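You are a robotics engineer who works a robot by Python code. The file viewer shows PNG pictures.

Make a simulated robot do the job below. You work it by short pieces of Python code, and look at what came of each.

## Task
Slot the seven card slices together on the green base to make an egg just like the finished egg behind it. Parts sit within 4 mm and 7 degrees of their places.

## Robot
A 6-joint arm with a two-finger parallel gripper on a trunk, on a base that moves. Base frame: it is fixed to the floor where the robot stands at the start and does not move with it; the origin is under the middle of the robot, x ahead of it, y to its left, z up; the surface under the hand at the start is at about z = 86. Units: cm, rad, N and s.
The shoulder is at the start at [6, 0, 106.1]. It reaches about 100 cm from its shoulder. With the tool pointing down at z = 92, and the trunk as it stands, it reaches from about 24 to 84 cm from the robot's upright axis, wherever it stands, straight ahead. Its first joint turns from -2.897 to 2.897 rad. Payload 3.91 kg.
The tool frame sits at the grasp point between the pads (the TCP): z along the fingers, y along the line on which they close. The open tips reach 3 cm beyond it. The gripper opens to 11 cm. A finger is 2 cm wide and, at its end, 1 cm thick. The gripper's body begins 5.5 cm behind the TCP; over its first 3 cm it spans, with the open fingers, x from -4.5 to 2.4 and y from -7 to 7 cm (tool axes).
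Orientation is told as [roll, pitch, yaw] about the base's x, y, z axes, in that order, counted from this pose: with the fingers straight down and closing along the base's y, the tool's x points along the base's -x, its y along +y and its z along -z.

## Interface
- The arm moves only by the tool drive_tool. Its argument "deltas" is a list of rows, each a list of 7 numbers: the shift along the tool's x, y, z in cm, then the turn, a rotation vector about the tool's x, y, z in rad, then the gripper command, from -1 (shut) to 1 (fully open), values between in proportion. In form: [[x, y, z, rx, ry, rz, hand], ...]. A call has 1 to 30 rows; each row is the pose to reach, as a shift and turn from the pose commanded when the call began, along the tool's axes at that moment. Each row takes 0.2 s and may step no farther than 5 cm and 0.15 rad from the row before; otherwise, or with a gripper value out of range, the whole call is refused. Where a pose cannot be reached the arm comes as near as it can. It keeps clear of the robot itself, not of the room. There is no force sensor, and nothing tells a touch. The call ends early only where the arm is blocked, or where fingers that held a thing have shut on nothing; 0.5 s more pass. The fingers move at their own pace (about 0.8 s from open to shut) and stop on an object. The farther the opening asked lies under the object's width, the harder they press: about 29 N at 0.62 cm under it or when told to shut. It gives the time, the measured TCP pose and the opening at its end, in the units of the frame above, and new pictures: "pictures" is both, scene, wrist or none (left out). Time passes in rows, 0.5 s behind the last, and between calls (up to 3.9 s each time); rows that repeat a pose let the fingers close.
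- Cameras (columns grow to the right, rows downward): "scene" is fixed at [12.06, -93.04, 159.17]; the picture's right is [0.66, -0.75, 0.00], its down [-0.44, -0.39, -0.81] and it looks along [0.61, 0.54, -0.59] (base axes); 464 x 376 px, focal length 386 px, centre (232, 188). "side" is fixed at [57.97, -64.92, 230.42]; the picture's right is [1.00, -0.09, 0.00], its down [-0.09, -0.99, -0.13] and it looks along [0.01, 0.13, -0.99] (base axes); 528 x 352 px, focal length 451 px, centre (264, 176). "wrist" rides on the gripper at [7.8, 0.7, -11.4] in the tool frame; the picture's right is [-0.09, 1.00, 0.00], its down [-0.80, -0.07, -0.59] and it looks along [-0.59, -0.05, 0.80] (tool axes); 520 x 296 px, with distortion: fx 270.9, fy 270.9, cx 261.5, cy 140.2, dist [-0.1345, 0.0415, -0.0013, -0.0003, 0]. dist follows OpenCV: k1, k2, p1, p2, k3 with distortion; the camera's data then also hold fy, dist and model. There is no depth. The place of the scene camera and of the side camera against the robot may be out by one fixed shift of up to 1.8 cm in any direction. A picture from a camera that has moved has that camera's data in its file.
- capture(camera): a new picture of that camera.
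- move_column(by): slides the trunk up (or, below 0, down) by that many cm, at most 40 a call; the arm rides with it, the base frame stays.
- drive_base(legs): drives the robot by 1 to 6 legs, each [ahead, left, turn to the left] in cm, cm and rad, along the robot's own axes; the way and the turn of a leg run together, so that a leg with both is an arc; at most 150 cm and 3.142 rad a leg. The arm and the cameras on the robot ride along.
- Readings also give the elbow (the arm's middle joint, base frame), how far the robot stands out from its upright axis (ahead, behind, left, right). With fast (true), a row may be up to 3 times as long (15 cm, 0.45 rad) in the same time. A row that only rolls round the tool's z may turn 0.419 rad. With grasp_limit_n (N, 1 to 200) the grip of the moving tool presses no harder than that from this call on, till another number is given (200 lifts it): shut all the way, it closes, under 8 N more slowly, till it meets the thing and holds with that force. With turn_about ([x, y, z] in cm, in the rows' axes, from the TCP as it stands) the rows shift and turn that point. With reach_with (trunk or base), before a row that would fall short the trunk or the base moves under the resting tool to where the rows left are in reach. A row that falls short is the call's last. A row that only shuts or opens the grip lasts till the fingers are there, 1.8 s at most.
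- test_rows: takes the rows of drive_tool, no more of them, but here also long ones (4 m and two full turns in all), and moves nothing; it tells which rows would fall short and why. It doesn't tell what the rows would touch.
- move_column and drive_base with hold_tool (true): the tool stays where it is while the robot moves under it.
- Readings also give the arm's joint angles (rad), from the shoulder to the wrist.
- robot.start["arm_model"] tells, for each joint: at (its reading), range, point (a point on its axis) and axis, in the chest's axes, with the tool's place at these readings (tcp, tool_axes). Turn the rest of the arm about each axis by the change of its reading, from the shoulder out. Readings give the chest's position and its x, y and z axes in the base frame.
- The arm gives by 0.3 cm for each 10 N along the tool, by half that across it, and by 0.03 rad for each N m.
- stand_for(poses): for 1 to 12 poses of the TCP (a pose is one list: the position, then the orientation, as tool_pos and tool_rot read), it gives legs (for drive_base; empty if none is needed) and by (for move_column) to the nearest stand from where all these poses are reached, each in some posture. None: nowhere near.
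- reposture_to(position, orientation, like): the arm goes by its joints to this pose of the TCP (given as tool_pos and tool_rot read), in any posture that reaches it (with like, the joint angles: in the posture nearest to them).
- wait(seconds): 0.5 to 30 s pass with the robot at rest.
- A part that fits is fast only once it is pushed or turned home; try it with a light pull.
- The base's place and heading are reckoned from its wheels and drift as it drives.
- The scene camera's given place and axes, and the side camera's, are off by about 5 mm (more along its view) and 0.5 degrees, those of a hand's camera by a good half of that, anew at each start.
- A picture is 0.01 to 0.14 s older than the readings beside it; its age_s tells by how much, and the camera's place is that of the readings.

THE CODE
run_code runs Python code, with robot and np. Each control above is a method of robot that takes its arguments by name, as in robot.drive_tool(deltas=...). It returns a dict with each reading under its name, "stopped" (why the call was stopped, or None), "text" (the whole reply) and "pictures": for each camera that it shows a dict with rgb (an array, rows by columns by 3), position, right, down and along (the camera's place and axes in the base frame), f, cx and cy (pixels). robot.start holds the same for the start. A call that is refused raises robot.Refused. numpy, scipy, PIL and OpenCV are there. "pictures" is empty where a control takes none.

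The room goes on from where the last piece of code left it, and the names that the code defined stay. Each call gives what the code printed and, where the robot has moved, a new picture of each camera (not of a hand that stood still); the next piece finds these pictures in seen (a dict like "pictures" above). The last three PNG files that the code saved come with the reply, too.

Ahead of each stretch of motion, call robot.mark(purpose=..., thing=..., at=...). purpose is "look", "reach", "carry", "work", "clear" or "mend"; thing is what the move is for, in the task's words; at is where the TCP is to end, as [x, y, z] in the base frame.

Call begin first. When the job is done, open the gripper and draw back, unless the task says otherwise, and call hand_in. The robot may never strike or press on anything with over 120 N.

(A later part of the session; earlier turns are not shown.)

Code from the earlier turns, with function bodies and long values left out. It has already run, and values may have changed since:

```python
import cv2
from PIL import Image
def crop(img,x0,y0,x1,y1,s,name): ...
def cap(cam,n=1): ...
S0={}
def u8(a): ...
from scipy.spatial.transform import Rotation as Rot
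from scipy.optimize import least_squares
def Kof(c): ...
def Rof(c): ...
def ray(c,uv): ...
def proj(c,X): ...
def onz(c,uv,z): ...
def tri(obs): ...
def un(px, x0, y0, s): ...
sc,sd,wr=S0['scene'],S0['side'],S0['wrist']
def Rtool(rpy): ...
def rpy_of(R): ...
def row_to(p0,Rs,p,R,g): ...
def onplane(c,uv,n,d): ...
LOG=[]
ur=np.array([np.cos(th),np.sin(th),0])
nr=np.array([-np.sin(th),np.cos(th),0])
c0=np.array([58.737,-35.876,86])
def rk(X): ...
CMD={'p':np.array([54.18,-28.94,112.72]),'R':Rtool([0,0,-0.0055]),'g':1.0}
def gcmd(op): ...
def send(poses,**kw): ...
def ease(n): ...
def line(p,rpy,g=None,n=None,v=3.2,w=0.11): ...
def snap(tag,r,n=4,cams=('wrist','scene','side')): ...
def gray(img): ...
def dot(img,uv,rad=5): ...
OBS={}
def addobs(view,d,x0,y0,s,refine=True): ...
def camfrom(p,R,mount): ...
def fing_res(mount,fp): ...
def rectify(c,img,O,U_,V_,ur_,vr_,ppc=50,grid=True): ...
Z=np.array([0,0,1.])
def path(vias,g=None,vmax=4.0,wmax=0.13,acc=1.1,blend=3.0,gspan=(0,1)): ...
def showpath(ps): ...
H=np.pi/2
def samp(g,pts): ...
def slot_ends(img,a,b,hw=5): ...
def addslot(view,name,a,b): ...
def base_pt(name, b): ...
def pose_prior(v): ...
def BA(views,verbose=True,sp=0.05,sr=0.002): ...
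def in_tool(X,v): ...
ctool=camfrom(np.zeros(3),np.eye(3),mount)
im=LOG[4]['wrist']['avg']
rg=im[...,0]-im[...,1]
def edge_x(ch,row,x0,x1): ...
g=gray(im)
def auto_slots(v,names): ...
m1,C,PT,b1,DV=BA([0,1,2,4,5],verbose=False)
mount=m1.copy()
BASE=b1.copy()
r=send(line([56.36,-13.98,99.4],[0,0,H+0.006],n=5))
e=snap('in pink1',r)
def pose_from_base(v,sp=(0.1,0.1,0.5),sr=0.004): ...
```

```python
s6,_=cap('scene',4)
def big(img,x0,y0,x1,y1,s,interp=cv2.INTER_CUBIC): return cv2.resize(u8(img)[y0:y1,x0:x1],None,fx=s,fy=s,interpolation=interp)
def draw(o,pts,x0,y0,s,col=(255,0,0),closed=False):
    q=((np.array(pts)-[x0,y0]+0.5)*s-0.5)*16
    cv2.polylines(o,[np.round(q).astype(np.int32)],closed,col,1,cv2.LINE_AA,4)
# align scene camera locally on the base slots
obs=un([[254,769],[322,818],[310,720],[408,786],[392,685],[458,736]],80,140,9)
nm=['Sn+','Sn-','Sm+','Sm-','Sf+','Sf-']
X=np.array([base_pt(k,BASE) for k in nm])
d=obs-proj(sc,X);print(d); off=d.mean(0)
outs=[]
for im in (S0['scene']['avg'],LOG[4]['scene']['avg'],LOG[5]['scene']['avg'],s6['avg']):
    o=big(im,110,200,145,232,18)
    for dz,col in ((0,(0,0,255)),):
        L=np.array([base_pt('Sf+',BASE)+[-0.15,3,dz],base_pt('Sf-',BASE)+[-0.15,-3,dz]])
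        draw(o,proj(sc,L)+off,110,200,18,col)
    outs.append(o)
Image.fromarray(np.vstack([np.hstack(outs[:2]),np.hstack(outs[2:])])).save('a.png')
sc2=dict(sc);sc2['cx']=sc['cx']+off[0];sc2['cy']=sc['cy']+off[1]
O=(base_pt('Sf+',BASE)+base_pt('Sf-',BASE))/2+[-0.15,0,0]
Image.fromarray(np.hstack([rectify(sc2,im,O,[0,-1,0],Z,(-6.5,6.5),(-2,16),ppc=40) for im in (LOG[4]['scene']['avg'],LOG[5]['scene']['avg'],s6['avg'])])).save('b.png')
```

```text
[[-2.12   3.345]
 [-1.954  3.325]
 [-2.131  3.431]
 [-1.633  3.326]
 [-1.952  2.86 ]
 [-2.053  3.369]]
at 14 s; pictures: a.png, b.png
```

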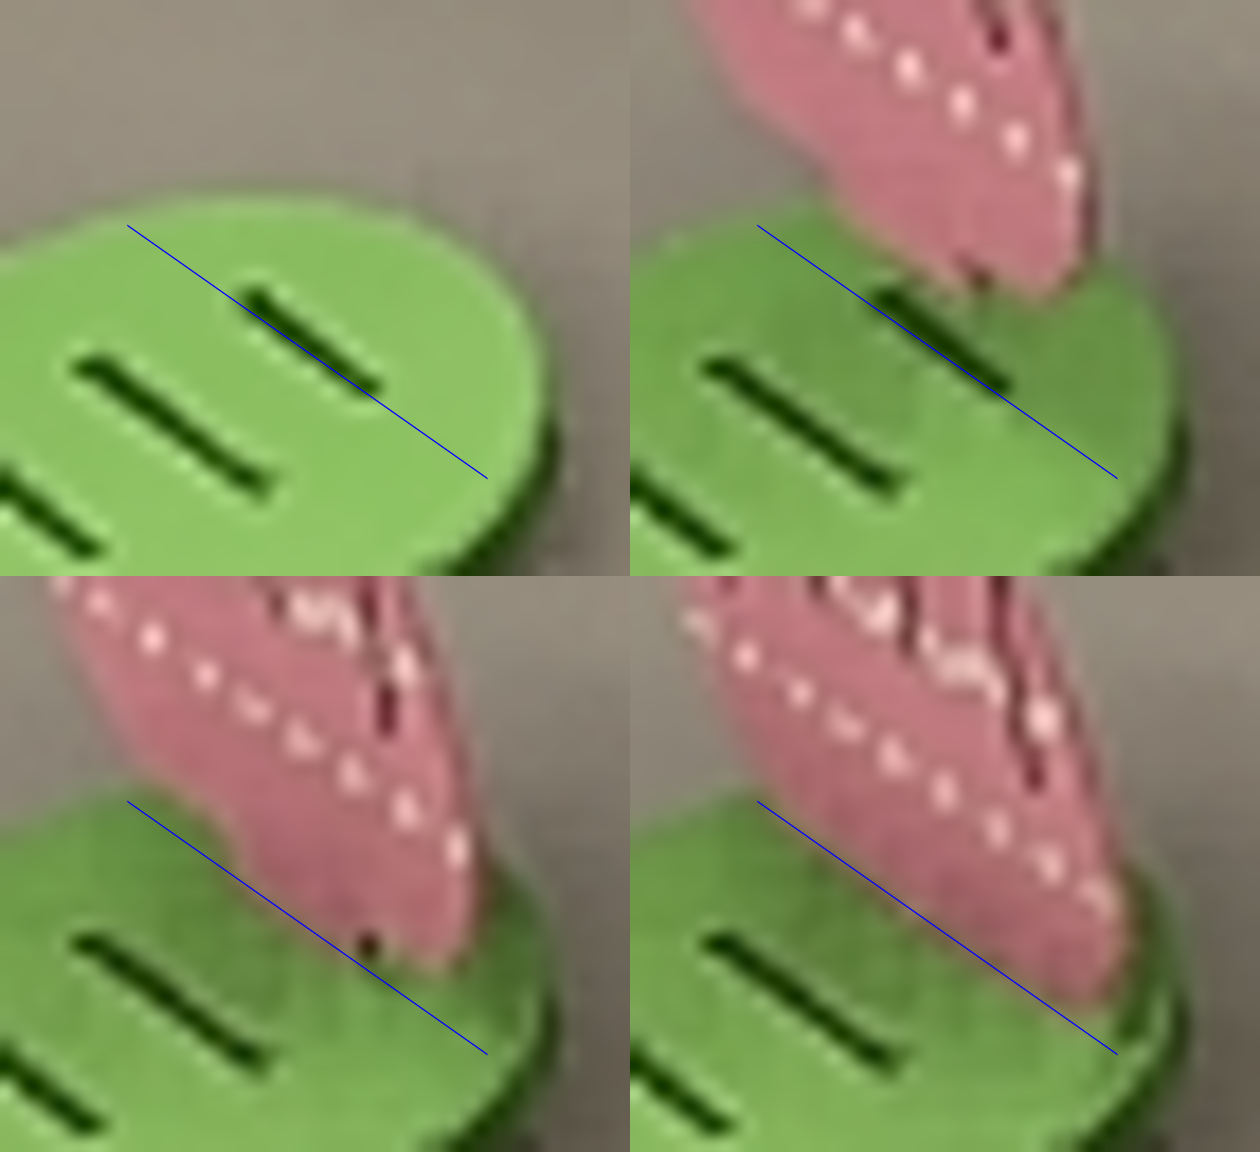

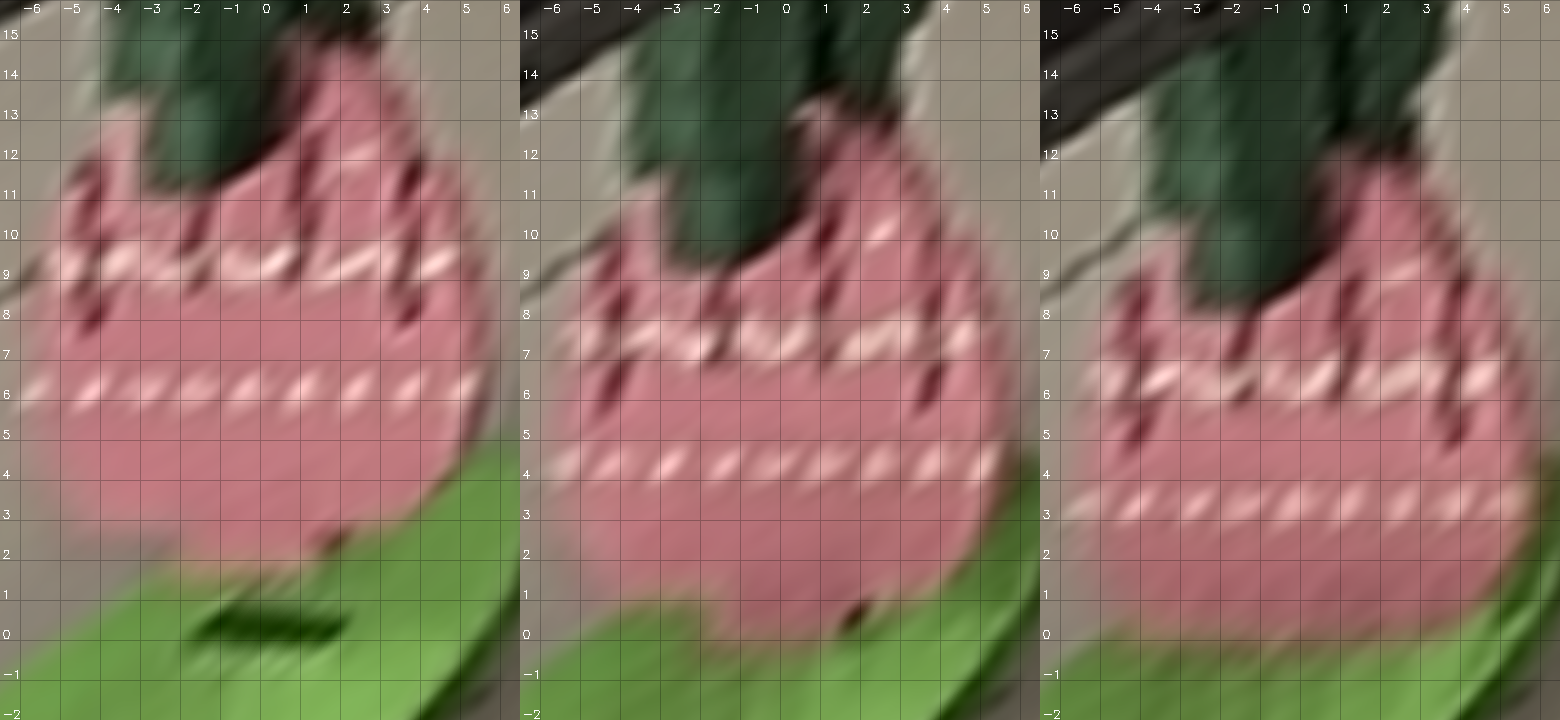

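```python
robot.mark(purpose="work",thing="first pink slice, light pull",at=[56.36,-13.98,100.3])
r=send(line([56.36,-13.98,100.3],[0,0,H+0.006],n=3))
e=snap('pull pink1',r)
auto_slots(7,['Sm','Sn']);pose_from_base(7)
def shift(a,b,x0,y0,x1,y1,mode=cv2.MOTION_TRANSLATION):
    A=gray(a)[y0:y1,x0:x1].astype(np.float32);B=gray(b)[y0:y1,x0:x1].astype(np.float32)
    s,_=cv2.phaseCorrelate(A,B)
    W=np.array([[1,0,s[0]],[0,1,s[1]]],np.float32)
    try: cc,W=cv2.findTransformECC(A,B,W,mode,(3,200,1e-6),None,1)
    except Exception as ex: return None
    return W[:,2].round(2),round(cc,3)
for a,b in ((5,6),(6,7)):
    print(a,b,'scene base',shift(LOG[a]['scene']['avg'],LOG[b]['scene']['avg'],95,217,128,245),'scene slice',shift(LOG[a]['scene']['avg'],LOG[b]['scene']['avg'],112,188,135,212),'scene hand',shift(LOG[a]['scene']['avg'],LOG[b]['scene']['avg'],85,135,140,175))
    print('  wrist egg',shift(LOG[a]['wrist']['avg'],LOG[b]['wrist']['avg'],15,50,85,150),'wrist base',shift(LOG[a]['wrist']['avg'],LOG[b]['wrist']['avg'],280,10,335,82))
crop(u8(e['wrist']['avg']),190,0,370,150,6,'a.png')
crop(u8(e['scene']['avg']),90,175,160,250,13,'b.png')
```

```text
7 pull pink1 t 14.8 cmd [ 56.36 -13.98 100.3 ] [0.    0.    1.577] tool [56.31, -14.22, 100.28] [-0.001, -0.002, 1.577] gap 0.22 cam in cmd [  7.906   0.677 -11.32 ] q [-0.613, 0.663, 0.0, 1.426, 0.002, 1.049, -0.97] chest [4.28, -38.01, 106.09] [-47.6, 6.4]
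7 Sm [291.218  19.85 ] [292.965  73.367] 6.112082811512495
7 Sn [321.162  25.966] [320.202  64.179] 6.148215329410678
view 7 dev [ 0.011 -0.008 -0.159] [-0.965  0.564 -2.023] cost 0.896939308555105
5 6 scene base (array([-0.03,  0.01], dtype=float32), 0.995) scene slice (array([0.75, 3.21], dtype=float32), 0.849) scene hand (array([0.5 , 3.46], dtype=float32), 0.845)
  wrist egg (array([-6.39,  6.3 ], dtype=float32), 0.911) wrist base (array([1.63, 4.33], dtype=float32), 0.949)
6 7 scene base (array([0.02, 0.02], dtype=float32), 0.99) scene slice (array([ 0.01, -0.17], dtype=float32), 0.975) scene hand (array([ 0.18, -0.08], dtype=float32), 0.975)
  wrist egg (array([0.29, 0.34], dtype=float32), 0.983) wrist base (array([-0.45, -0.13], dtype=float32), 0.957)
at 15 s; pictures: scene, wrist, side, a.png, b.png
```

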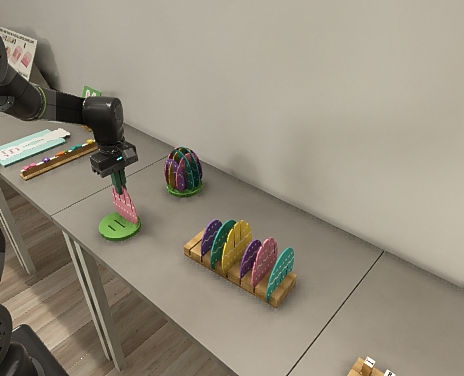

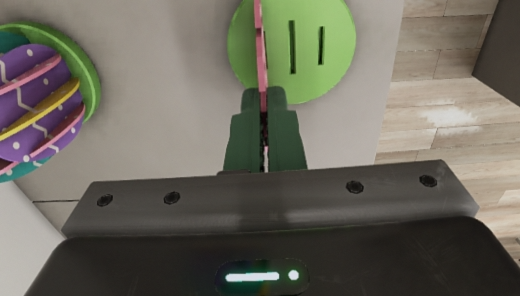

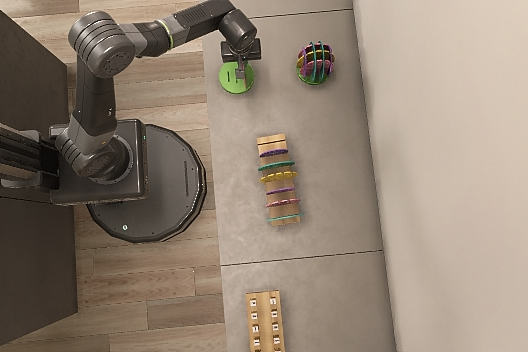

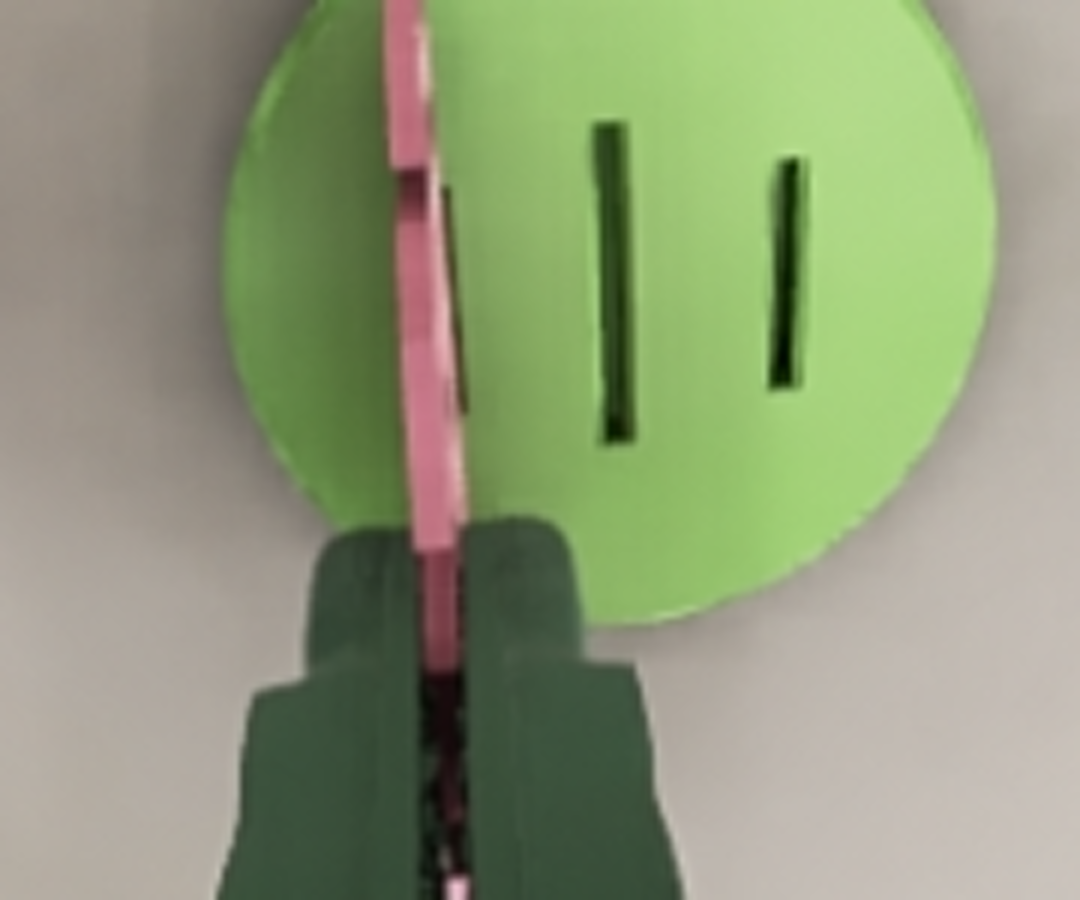

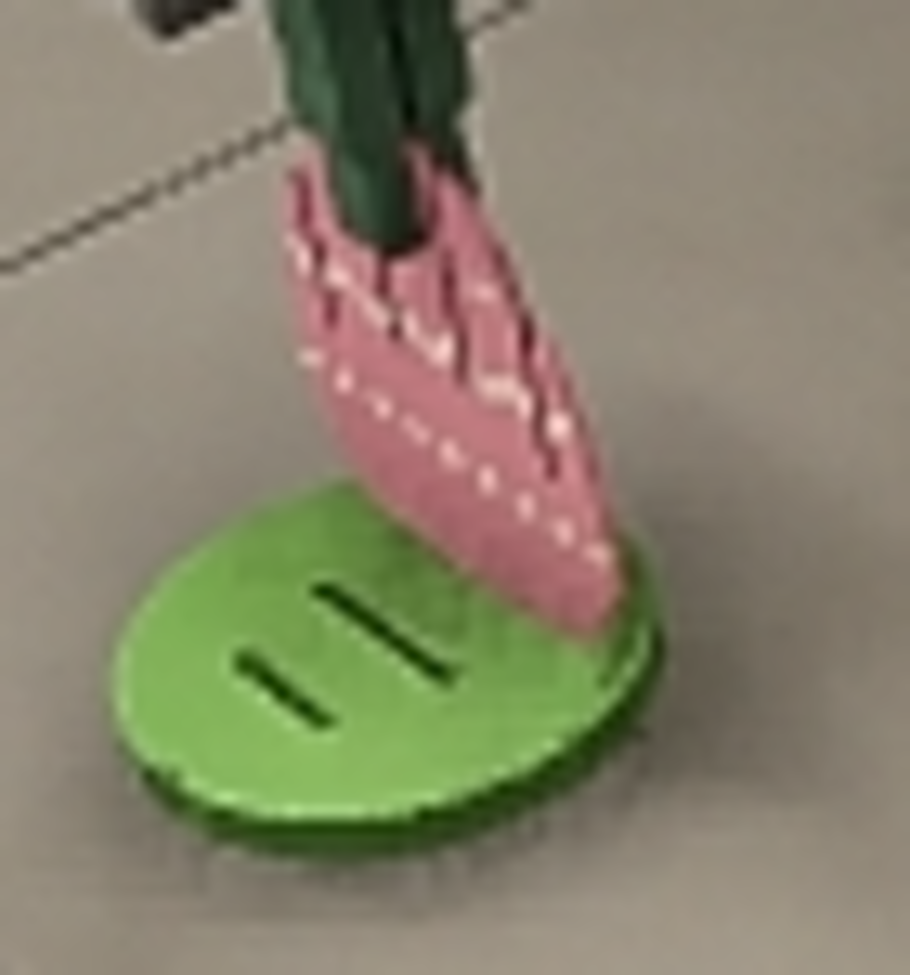

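```python
p=CMD['p'].copy(); yaw=rpy_of(CMD['R'])[2]
tgt=c0+4.21*ur-13.93*nr; tgt[2]=101.6
robot.mark(purpose="clear",thing="first pink slice",at=[float(p[0]),float(p[1]),106.0])
r=send([(CMD['p'],CMD['R'],gcmd(1.7))])
e=snap('released pink1',r)
crop(u8(e['wrist']['avg']),190,0,370,170,6,'c.png')
robot.mark(purpose="reach",thing="yellow slice",at=[float(x) for x in tgt])
ps=path([[p[0],p[1],107,yaw],[tgt[0],tgt[1],108.5,0.082],[tgt[0],tgt[1],tgt[2],0.082]],g=gcmd(2.3),blend=[3,2.2],gspan=(0.2,0.6))
print(len(ps))
r=send(ps)
e=snap('at yellow',r)
crop(u8(e['wrist']['avg']),60,0,460,190,4,'a.png')
crop(u8(e['scene']['avg']),90,175,160,250,13,'b.png')
```

```text
8 released pink1 t 15.8 cmd [ 56.36 -13.98 100.3 ] [0.    0.    1.577] tool [56.09, -14.16, 100.3] [0.0, 0.0, 1.577] gap 1.71 cam in cmd [  7.847   0.577 -11.44 ] q [-0.613, 0.663, 0.0, 1.426, 0.002, 1.052, -0.97] chest [4.27, -38.0, 106.1] [-47.6, 6.4]
18
9 at yellow t 20.6 cmd [ 64.087 -49.409 101.6  ] [0.    0.    0.082] tool [63.92, -49.6, 101.48] [-0.005, 0.002, 0.083] gap 2.32 cam in cmd [  7.733   0.614 -11.36 ] q [0.082, 0.705, 0.0, 1.309, -0.005, 1.127, -0.169] chest [4.33, -38.08, 106.11] [-47.6, 6.4]
at 21 s; pictures: scene, wrist, side, c.png, a.png, b.png
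```

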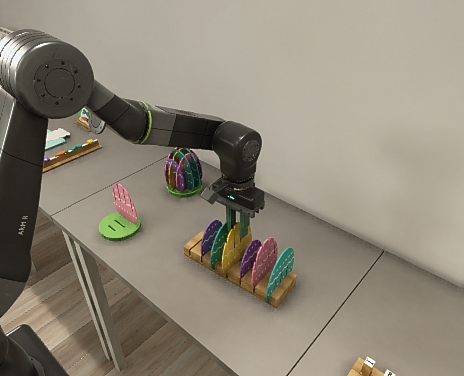

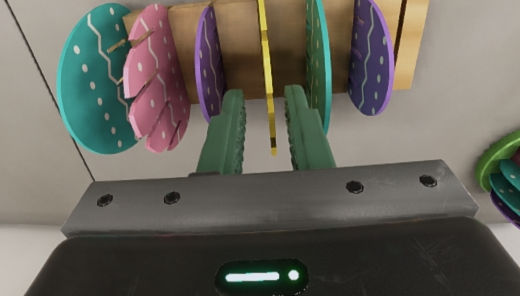

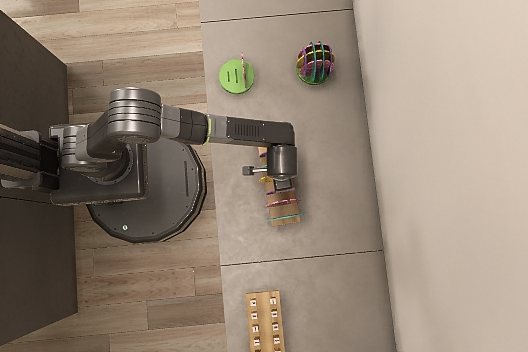

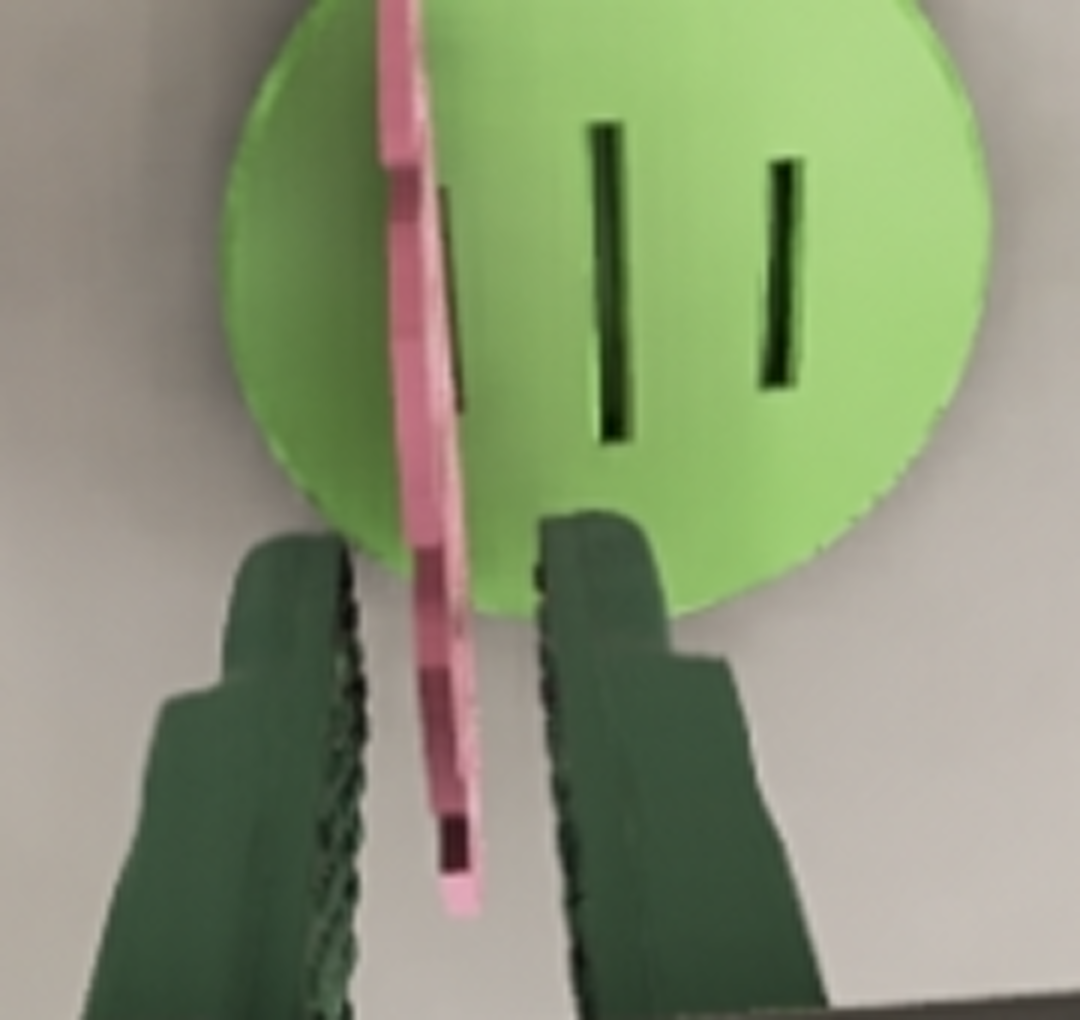

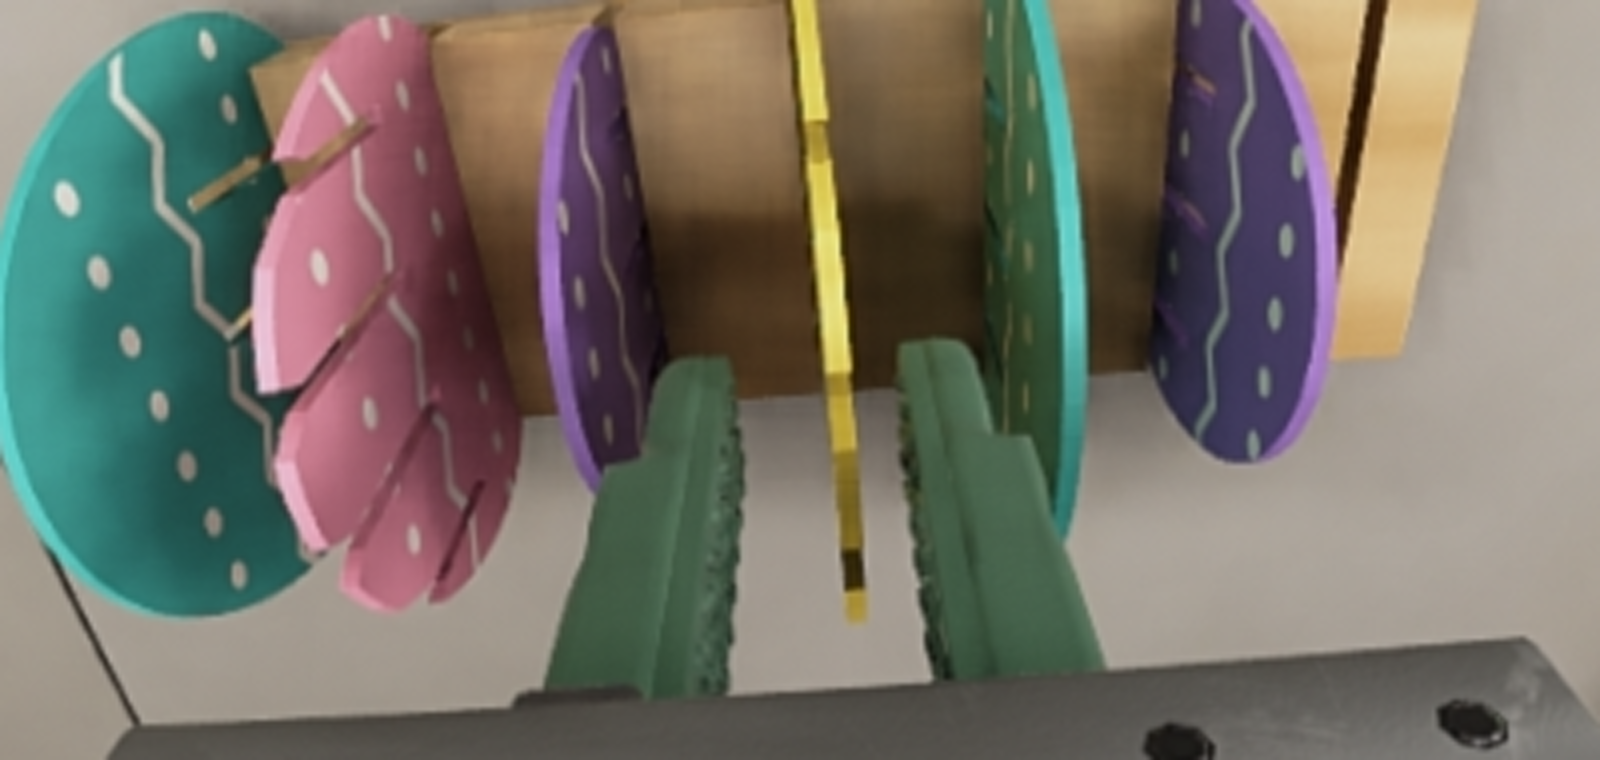

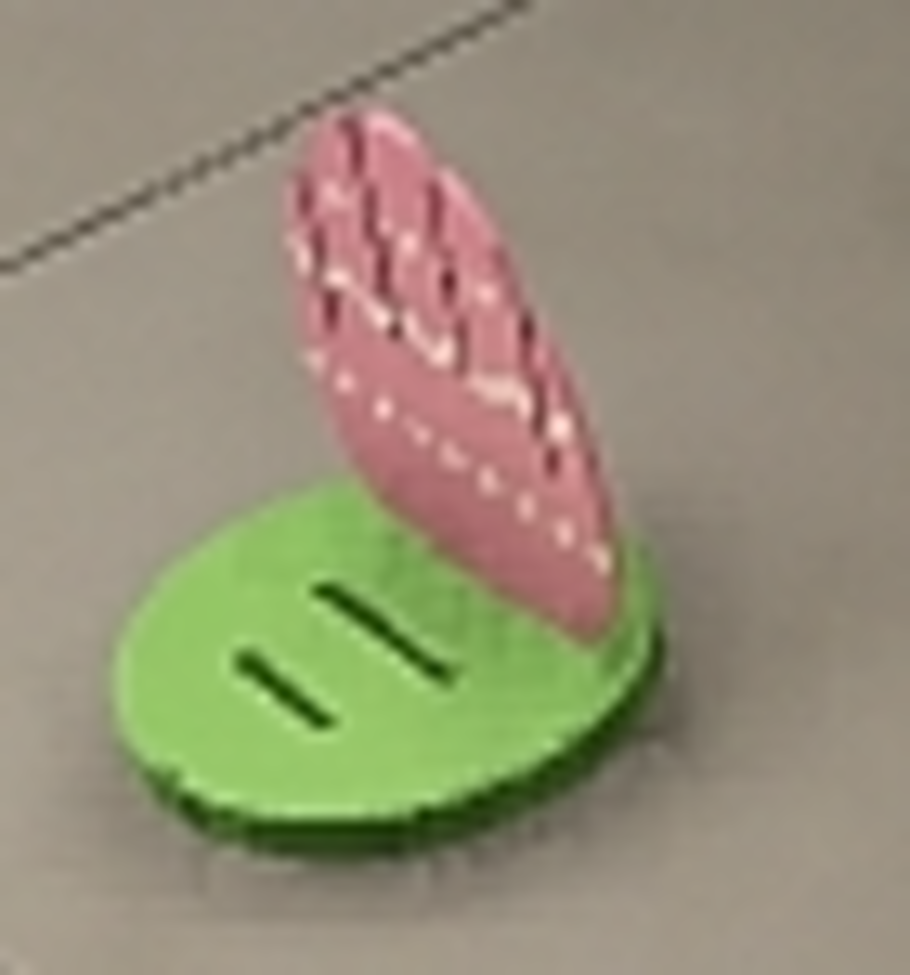

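```python
addobs(9,{'T2l0':[207,44],'T2l1':[229,108],'T2u0':[67,198],'T2u1':[99,272],'T2u2':[130,341],'T2u3':[159,405],'T2u4':[187,465],'T2u5':[213,522],'T2u6':[238,574],'P2l1':[403,95],'P2l2':[421,161],'P2u0':[319,266],'P2u1':[370,413],'P2u2':[414,539],'V2u1':[579,293],'V2u2':[594,364],'V2u3':[609,430],'W1u1':[1287,240],'W1u2':[1275,314],'W1u3':[1264,382]},60,0,4)
addobs(9,{'rackA':[1400,353]},60,0,4,False)
import inspect
SPP=[2.58,0.04]
def BA(views,verbose=True,sp=0.05,sr=0.002):
    names=[k for k,o in OBS.items() if k[0]!='S' and len([v for v in o if v in views])>1]
    X0=np.array([tri([(camfrom(LOG[v]['cmd']['p'],LOG[v]['cmd']['R'],mount),uv) for v,uv in OBS[k].items() if v in views])[0] for k in names])
    nv=len(views)
    def unpack(x): return x[:6],x[6:9],x[9:16],x[16:16+6*nv].reshape(nv,6),x[16+6*nv:].reshape(-1,3)
    def cams(m,dv): return {v:camfrom(LOG[v]['cmd']['p']+dv[i,:3],Rot.from_rotvec(dv[i,3:]).as_matrix()@LOG[v]['cmd']['R'],m) for i,v in enumerate(views)}
    snames=[k for k in OBS if k[0]=='S']; alln=names+snames
    per={v:([i for i,k in enumerate(alln) if v in OBS[k]]) for v in views}
    uvs={v:np.array([OBS[alln[i]][v] for i in per[v]]) for v in views}
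    sg={v:np.array([0.4 if alln[i].startswith('rack') else 0.2 for i in per[v]])[:,None] for v in views}
    rd=np.array([pose_prior(v)[1].mean(0) for v in views])
    cache={}
    def f(x):
        m,fp,b,dv,X=unpack(x)
        key=x[:16+6*nv].tobytes()
        if cache.get('k')!=key:
            cache.update(k=key,C=cams(m,dv),fr=fing_res(m,fp),B=np.array([base_pt(k,b) for k in snames]))
        C=cache['C']
        res=[m[:3]/0.2,m[3:]/0.004,cache['fr'],(dv[:,:3]/sp).ravel(),(dv[:,3:]/sr).ravel(),((dv[:,3:]-rd)/0.0012).ravel(),[(b[4]-SPP[0])/SPP[1]]]
        XX=np.r_[X,cache['B']]
        for v in views:
            if per[v]: res.append(((proj(C[v],XX[per[v]])-uvs[v])/sg[v]).ravel())
        return np.concatenate(res)
    s=least_squares(f,np.r_[mount,1,3,0,BASE,np.zeros(6*nv),X0.ravel()],x_scale='jac',loss='soft_l1',f_scale=2,max_nfev=25)
    m,fp,b,dv,X=unpack(s.x); sd_=np.sqrt(np.diag(np.linalg.inv(s.jac.T@s.jac)))
    print('cost',s.cost,'mount',m[:3],m[3:]*1000,'sd',sd_[:3],sd_[3:6]*1000,'fp',fp);print('base',b,sd_[9:16]); print(np.c_[views,dv[:,:3],dv[:,3:]*1000])
    if verbose:
        for k,P_,q in sorted(zip(names,X,sd_[16+6*nv:].reshape(-1,3)),key=lambda t:t[0]): print(k,rk([P_])[0],q)
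    return m,cams(m,dv),dict(zip(names,X)),b,dict(zip(views,dv))
m1,C,PT,b1,DV=BA([0,1,2,4,5,9])
print('yellow centre in tool',in_tool([PT['Yu0'],PT['Yu1'],PT['Yu2'],PT['Yl1']],9))
Image.fromarray(np.hstack([cv2.resize(u8(LOG[v]['wrist']['avg'])[0:160,240:290],None,fx=7,fy=7,interpolation=cv2.INTER_CUBIC) for v in (2,9)])).save('a.png')
```

```text
cost 29.873113403250816 mount [ 0.04  -0.253 -0.025] [-3.233  1.968 -4.958] sd [0.04  0.035 0.069] [1.726 2.032 1.891] fp [0.958 3.002 0.083]
base [ 53.719 -13.965  87.222   0.008   2.6     4.929   3.518] [0.038 0.074 0.226 0.003 0.023 0.042 0.033]
[[ 0.     0.019  0.059 -0.026 -0.104  0.537  0.395]
 [ 1.     0.026 -0.008  0.009 -0.261 -0.083 -0.916]
 [ 2.    -0.006 -0.055  0.033 -0.745  2.707  0.582]
 [ 4.     0.009 -0.048 -0.005  1.548  2.918  0.081]
 [ 5.    -0.003  0.047  0.016  0.854  1.889 -0.496]
 [ 9.    -0.048  0.006 -0.026 -3.304  1.641  1.305]]
P2l0 [ -0.909 -21.661   5.492] [0.073 0.132 0.186]
P2l1 [  0.374 -21.677   5.457] [0.067 0.076 0.131]
P2l2 [  1.662 -21.686   5.426] [0.071 0.078 0.137]
P2u0 [  1.692 -21.505  11.244] [0.068 0.077 0.121]
P2u1 [  4.3   -21.522  11.207] [0.075 0.075 0.119]
P2u2 [  6.897 -21.513  11.198] [0.079 0.071 0.112]
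T1l0 [-0.985 -9.956  4.322] [0.061 0.073 0.183]
T1l1 [ 0.301 -9.934  4.364] [0.061 0.061 0.166]
T1l3 [ 2.963 -9.992  4.164] [0.075 0.066 0.18 ]
T1l5 [ 5.49  -9.919  4.343] [0.122 0.093 0.282]
T1u0 [  0.341 -10.114  10.098] [0.056 0.059 0.139]
T1u1 [  1.614 -10.074  10.163] [0.063 0.061 0.144]
T1u2 [  2.923 -10.104  10.1  ] [0.07  0.063 0.149]
T1u3 [  4.247 -10.124  10.036] [0.086 0.072 0.173]
T1u4 [  5.534 -10.104  10.071] [0.094 0.071 0.171]
T1u5 [  6.834 -10.103  10.063] [0.102 0.069 0.169]
T1u6 [  8.181 -10.123   9.996] [0.112 0.069 0.169]
T2l0 [ -0.906 -25.912   4.302] [0.074 0.104 0.154]
T2u0 [  0.422 -26.096  10.061] [0.08  0.126 0.161]
T2u1 [  1.719 -26.115  10.041] [0.087 0.128 0.164]
T2u2 [  3.019 -26.083  10.063] [0.094 0.126 0.162]
V1u1 [ 2.957 -5.885  9.93 ] [0.085 0.05  0.208]
V1u2 [ 4.126 -5.802 10.252] [0.091 0.047 0.194]
V1u3 [ 5.539 -5.847 10.013] [0.1   0.046 0.189]
V2u1 [  2.96  -17.813  10.088] [0.065 0.059 0.115]
V2u2 [  4.266 -17.826  10.053] [0.069 0.059 0.117]
V2u3 [  5.566 -17.814  10.07 ] [0.073 0.059 0.117]
Yl1 [  0.351 -13.751   5.375] [0.065 0.083 0.169]
Yu0 [  1.646 -13.538  11.224] [0.065 0.077 0.137]
Yu1 [  4.231 -13.484  11.306] [0.079 0.081 0.143]
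Yu2 [  6.848 -13.524  11.207] [0.097 0.084 0.149]
rackA [8.621 0.19  3.28 ] [0.081 0.052 0.146]
yellow centre in tool [[ 2.508  0.397  4.353]
 [-0.077  0.449  4.266]
 [-2.694  0.409  4.361]
 [ 3.792  0.202 10.206]]
at 21 s; pictures: a.png
```

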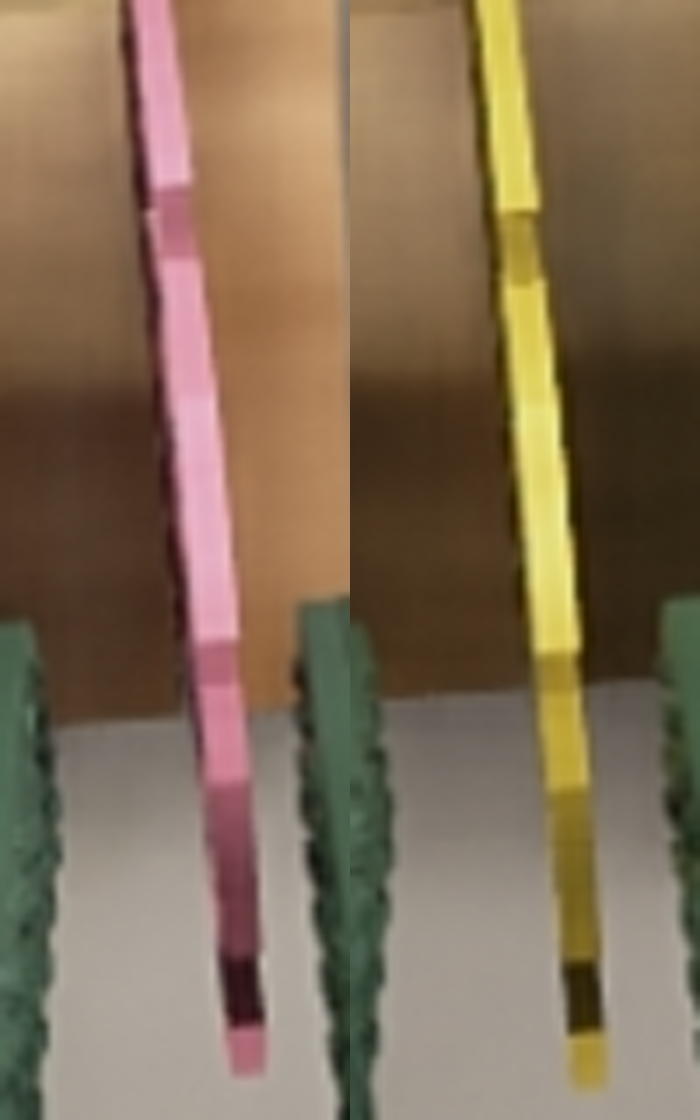

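```python
mount_old=mount.copy();BASE_old=BASE.copy()
r=send([(CMD['p'],CMD['R'],-1.0)])
e=snap('closed yellow',r,n=2,cams=('wrist',))
assert 0.1<r['finger_gap']<0.4
p=CMD['p'].copy()
robot.mark(purpose="carry",thing="yellow slice",at=[53.77,-14.08,101.1])
ps=path([[p[0],p[1],117,0.082],[53.77,-14.08,117,H+0.006],[53.77,-14.08,102.6,H+0.006]],blend=[3,2.5])
print(len(ps),robot.test_rows(deltas=[[float(x) for x in row_to(CMD['p'],CMD['R'],*q)] for q in ps])['text'])
r=send(ps)
e=snap('hover yellow',r); v=len(LOG)-1
auto_slots(v,['Sn']);pose_from_base(v,sp=(0.1,0.1,0.05))
print(in_tool([base_pt('Sm-',BASE),base_pt('Sm+',BASE)],v))
crop(u8(e['wrist']['avg']),170,0,350,150,6,'a.png')
crop(u8(e['scene']['avg']),90,175,160,250,13,'b.png')
Image.fromarray(np.hstack([big(LOG[k]['wrist']['avg'],240,0,290,160,7) for k in (5,v-1,v)])).save('c.png')
```

```text
10 closed yellow t 21.4 cmd [ 64.087 -49.409 101.6  ] [0.    0.    0.082] tool [63.91, -49.58, 101.53] [0.001, -0.001, 0.084] gap 0.19 cam in cmd [  7.809   0.661 -11.43 ] q [0.082, 0.703, 0.0, 1.311, -0.002, 1.127, -0.173] chest [4.33, -38.08, 106.11] [-47.6, 6.4]
22 every row is in reach
11 hover yellow t 26.7 cmd [ 53.77 -14.08 102.6 ] [0.    0.    1.577] tool [53.68, -14.15, 102.8] [0.0, 0.002, 1.573] gap 0.19 cam in cmd [  7.846   0.657 -11.55 ] q [-0.642, 0.588, 0.0, 1.475, -0.002, 1.08, -0.935] chest [4.34, -37.96, 106.2] [-47.6, 6.4]
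11 Sn [288.516  22.594] [289.981  58.085] 6.548802372283479
view 11 dev [-0.037 -0.    -0.003] [-0.347  0.868 -1.998] cost 0.5356293277528846
[[ 2.344 -0.05  15.401]
 [-2.585 -0.034 15.4  ]]
at 27 s; pictures: scene, wrist, side, a.png, b.png, c.png
```

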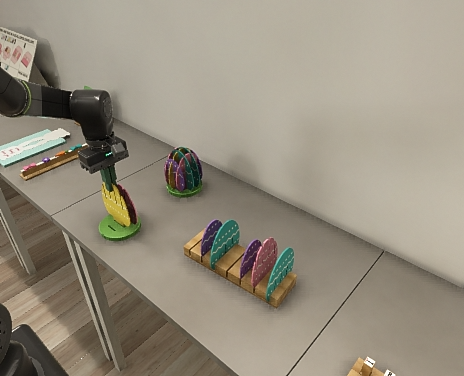

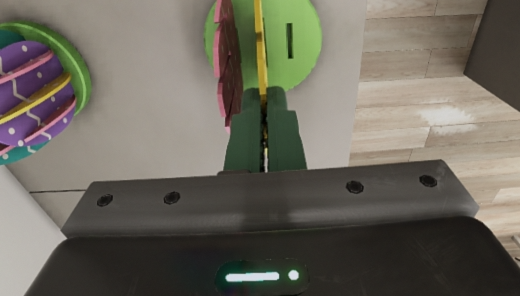

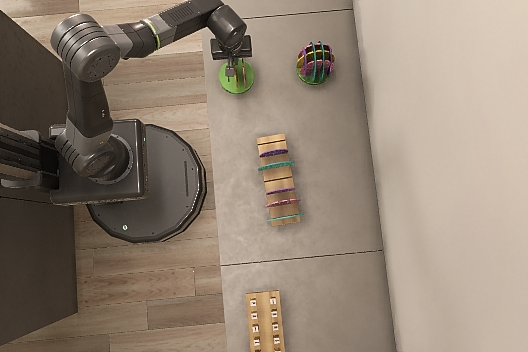

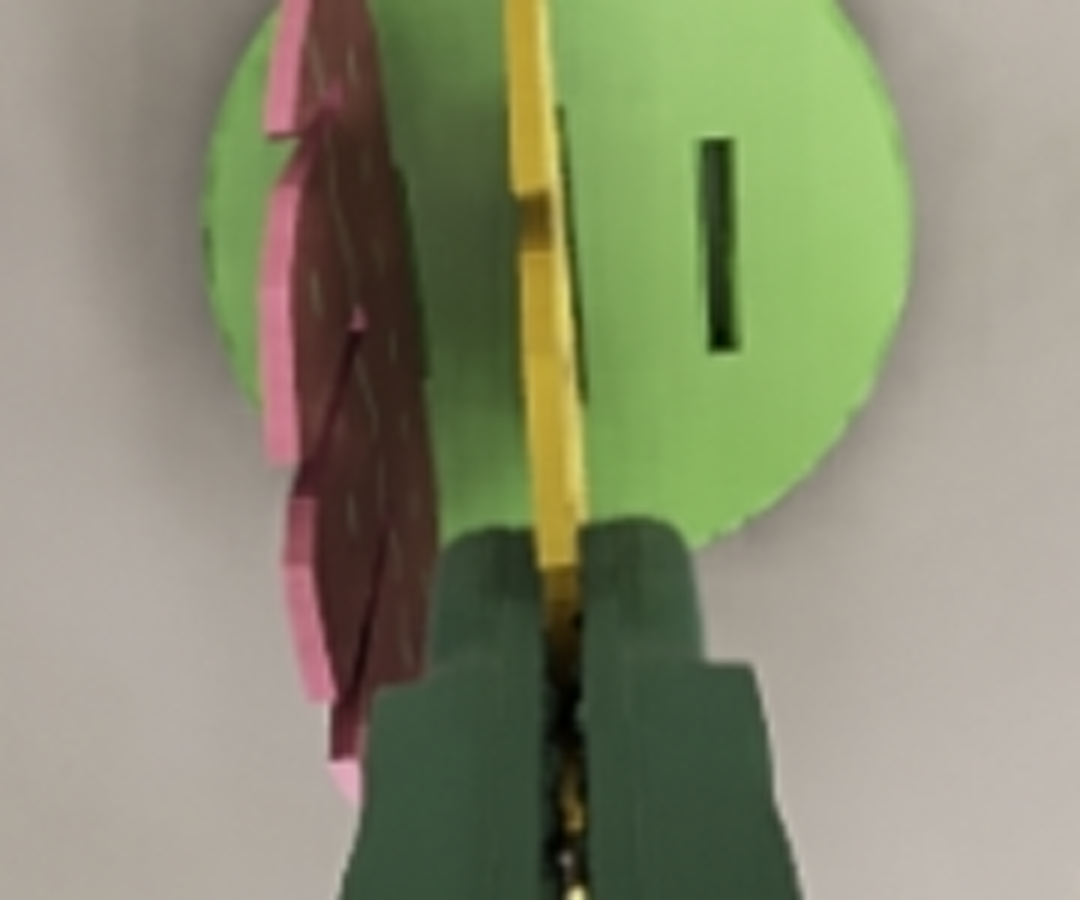

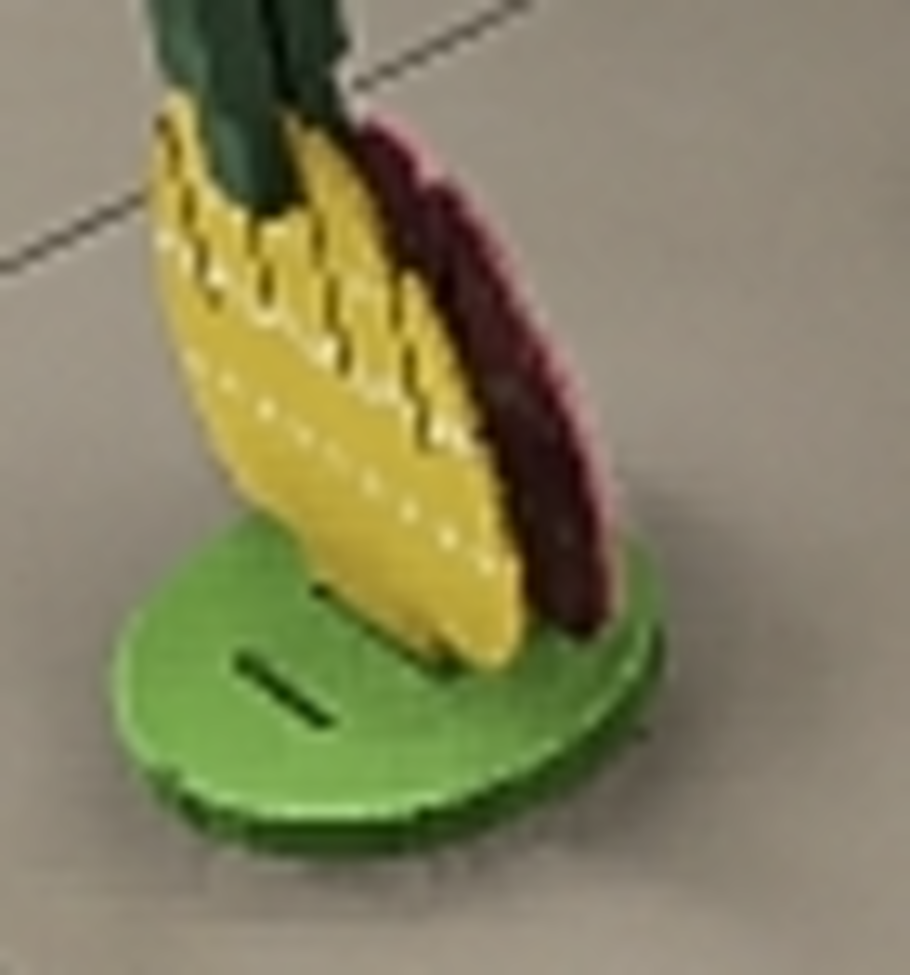

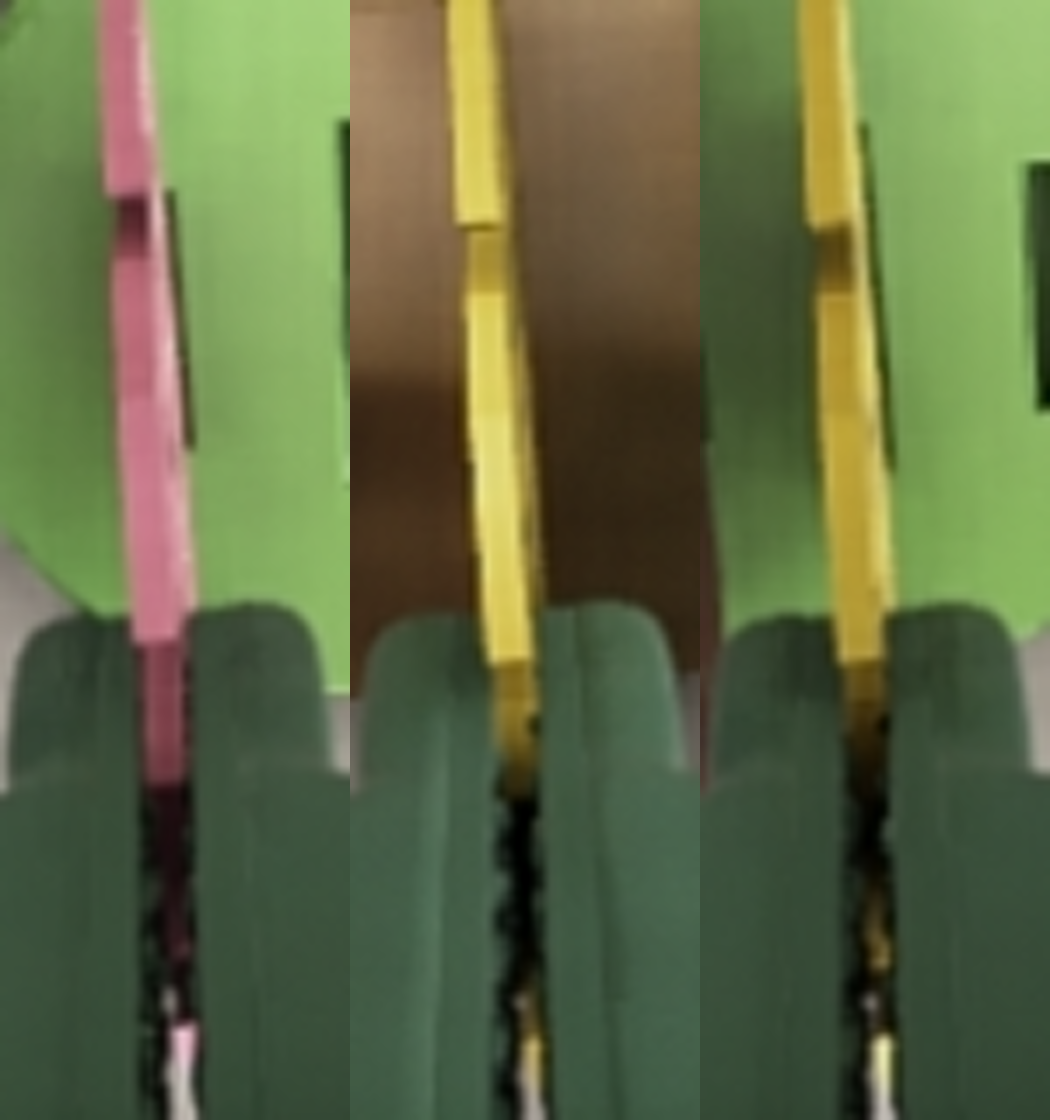

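```python
robot.mark(purpose="work",thing="yellow slice into the green base",at=[53.8,-14.1,100.6])
r=send(line([53.80,-14.10,100.55],[0,0,H+0.007],n=5))
e=snap('in yellow',r); v=len(LOG)-1
auto_slots(v,['Sn']);pose_from_base(v,sp=(0.05,0.05,0.5),sr=0.002)
crop(u8(e['wrist']['avg']),170,0,350,150,6,'a.png')
O=(base_pt('Sm+',BASE)+base_pt('Sm-',BASE))/2+[-0.15,0,0]
Image.fromarray(np.hstack([rectify(sc2,LOG[k]['scene']['avg'],O,[0,-1,0],Z,(-7,7),(-2,16),ppc=40) for k in (v-1,v)])).save('b.png')
```

```text
12 in yellow t 28.0 cmd [ 53.8  -14.1  100.55] [0.    0.    1.578] tool [53.75, -14.17, 101.34] [-0.003, 0.0, 1.574] gap 0.19 cam in cmd [  7.895   0.755 -12.07 ] q [-0.642, 0.611, 0.0, 1.491, -0.002, 1.038, -0.937] chest [4.18, -38.11, 106.16] [-47.6, 6.4]
12 Sn [290.841  26.938] [292.762  63.568] 5.856464686182427
view 12 dev [ 0.021 -0.03   0.576] [-0.674 -0.435 -2.495] cost 8.971486597752794
at 28 s; pictures: scene, wrist, side, a.png, b.png
```

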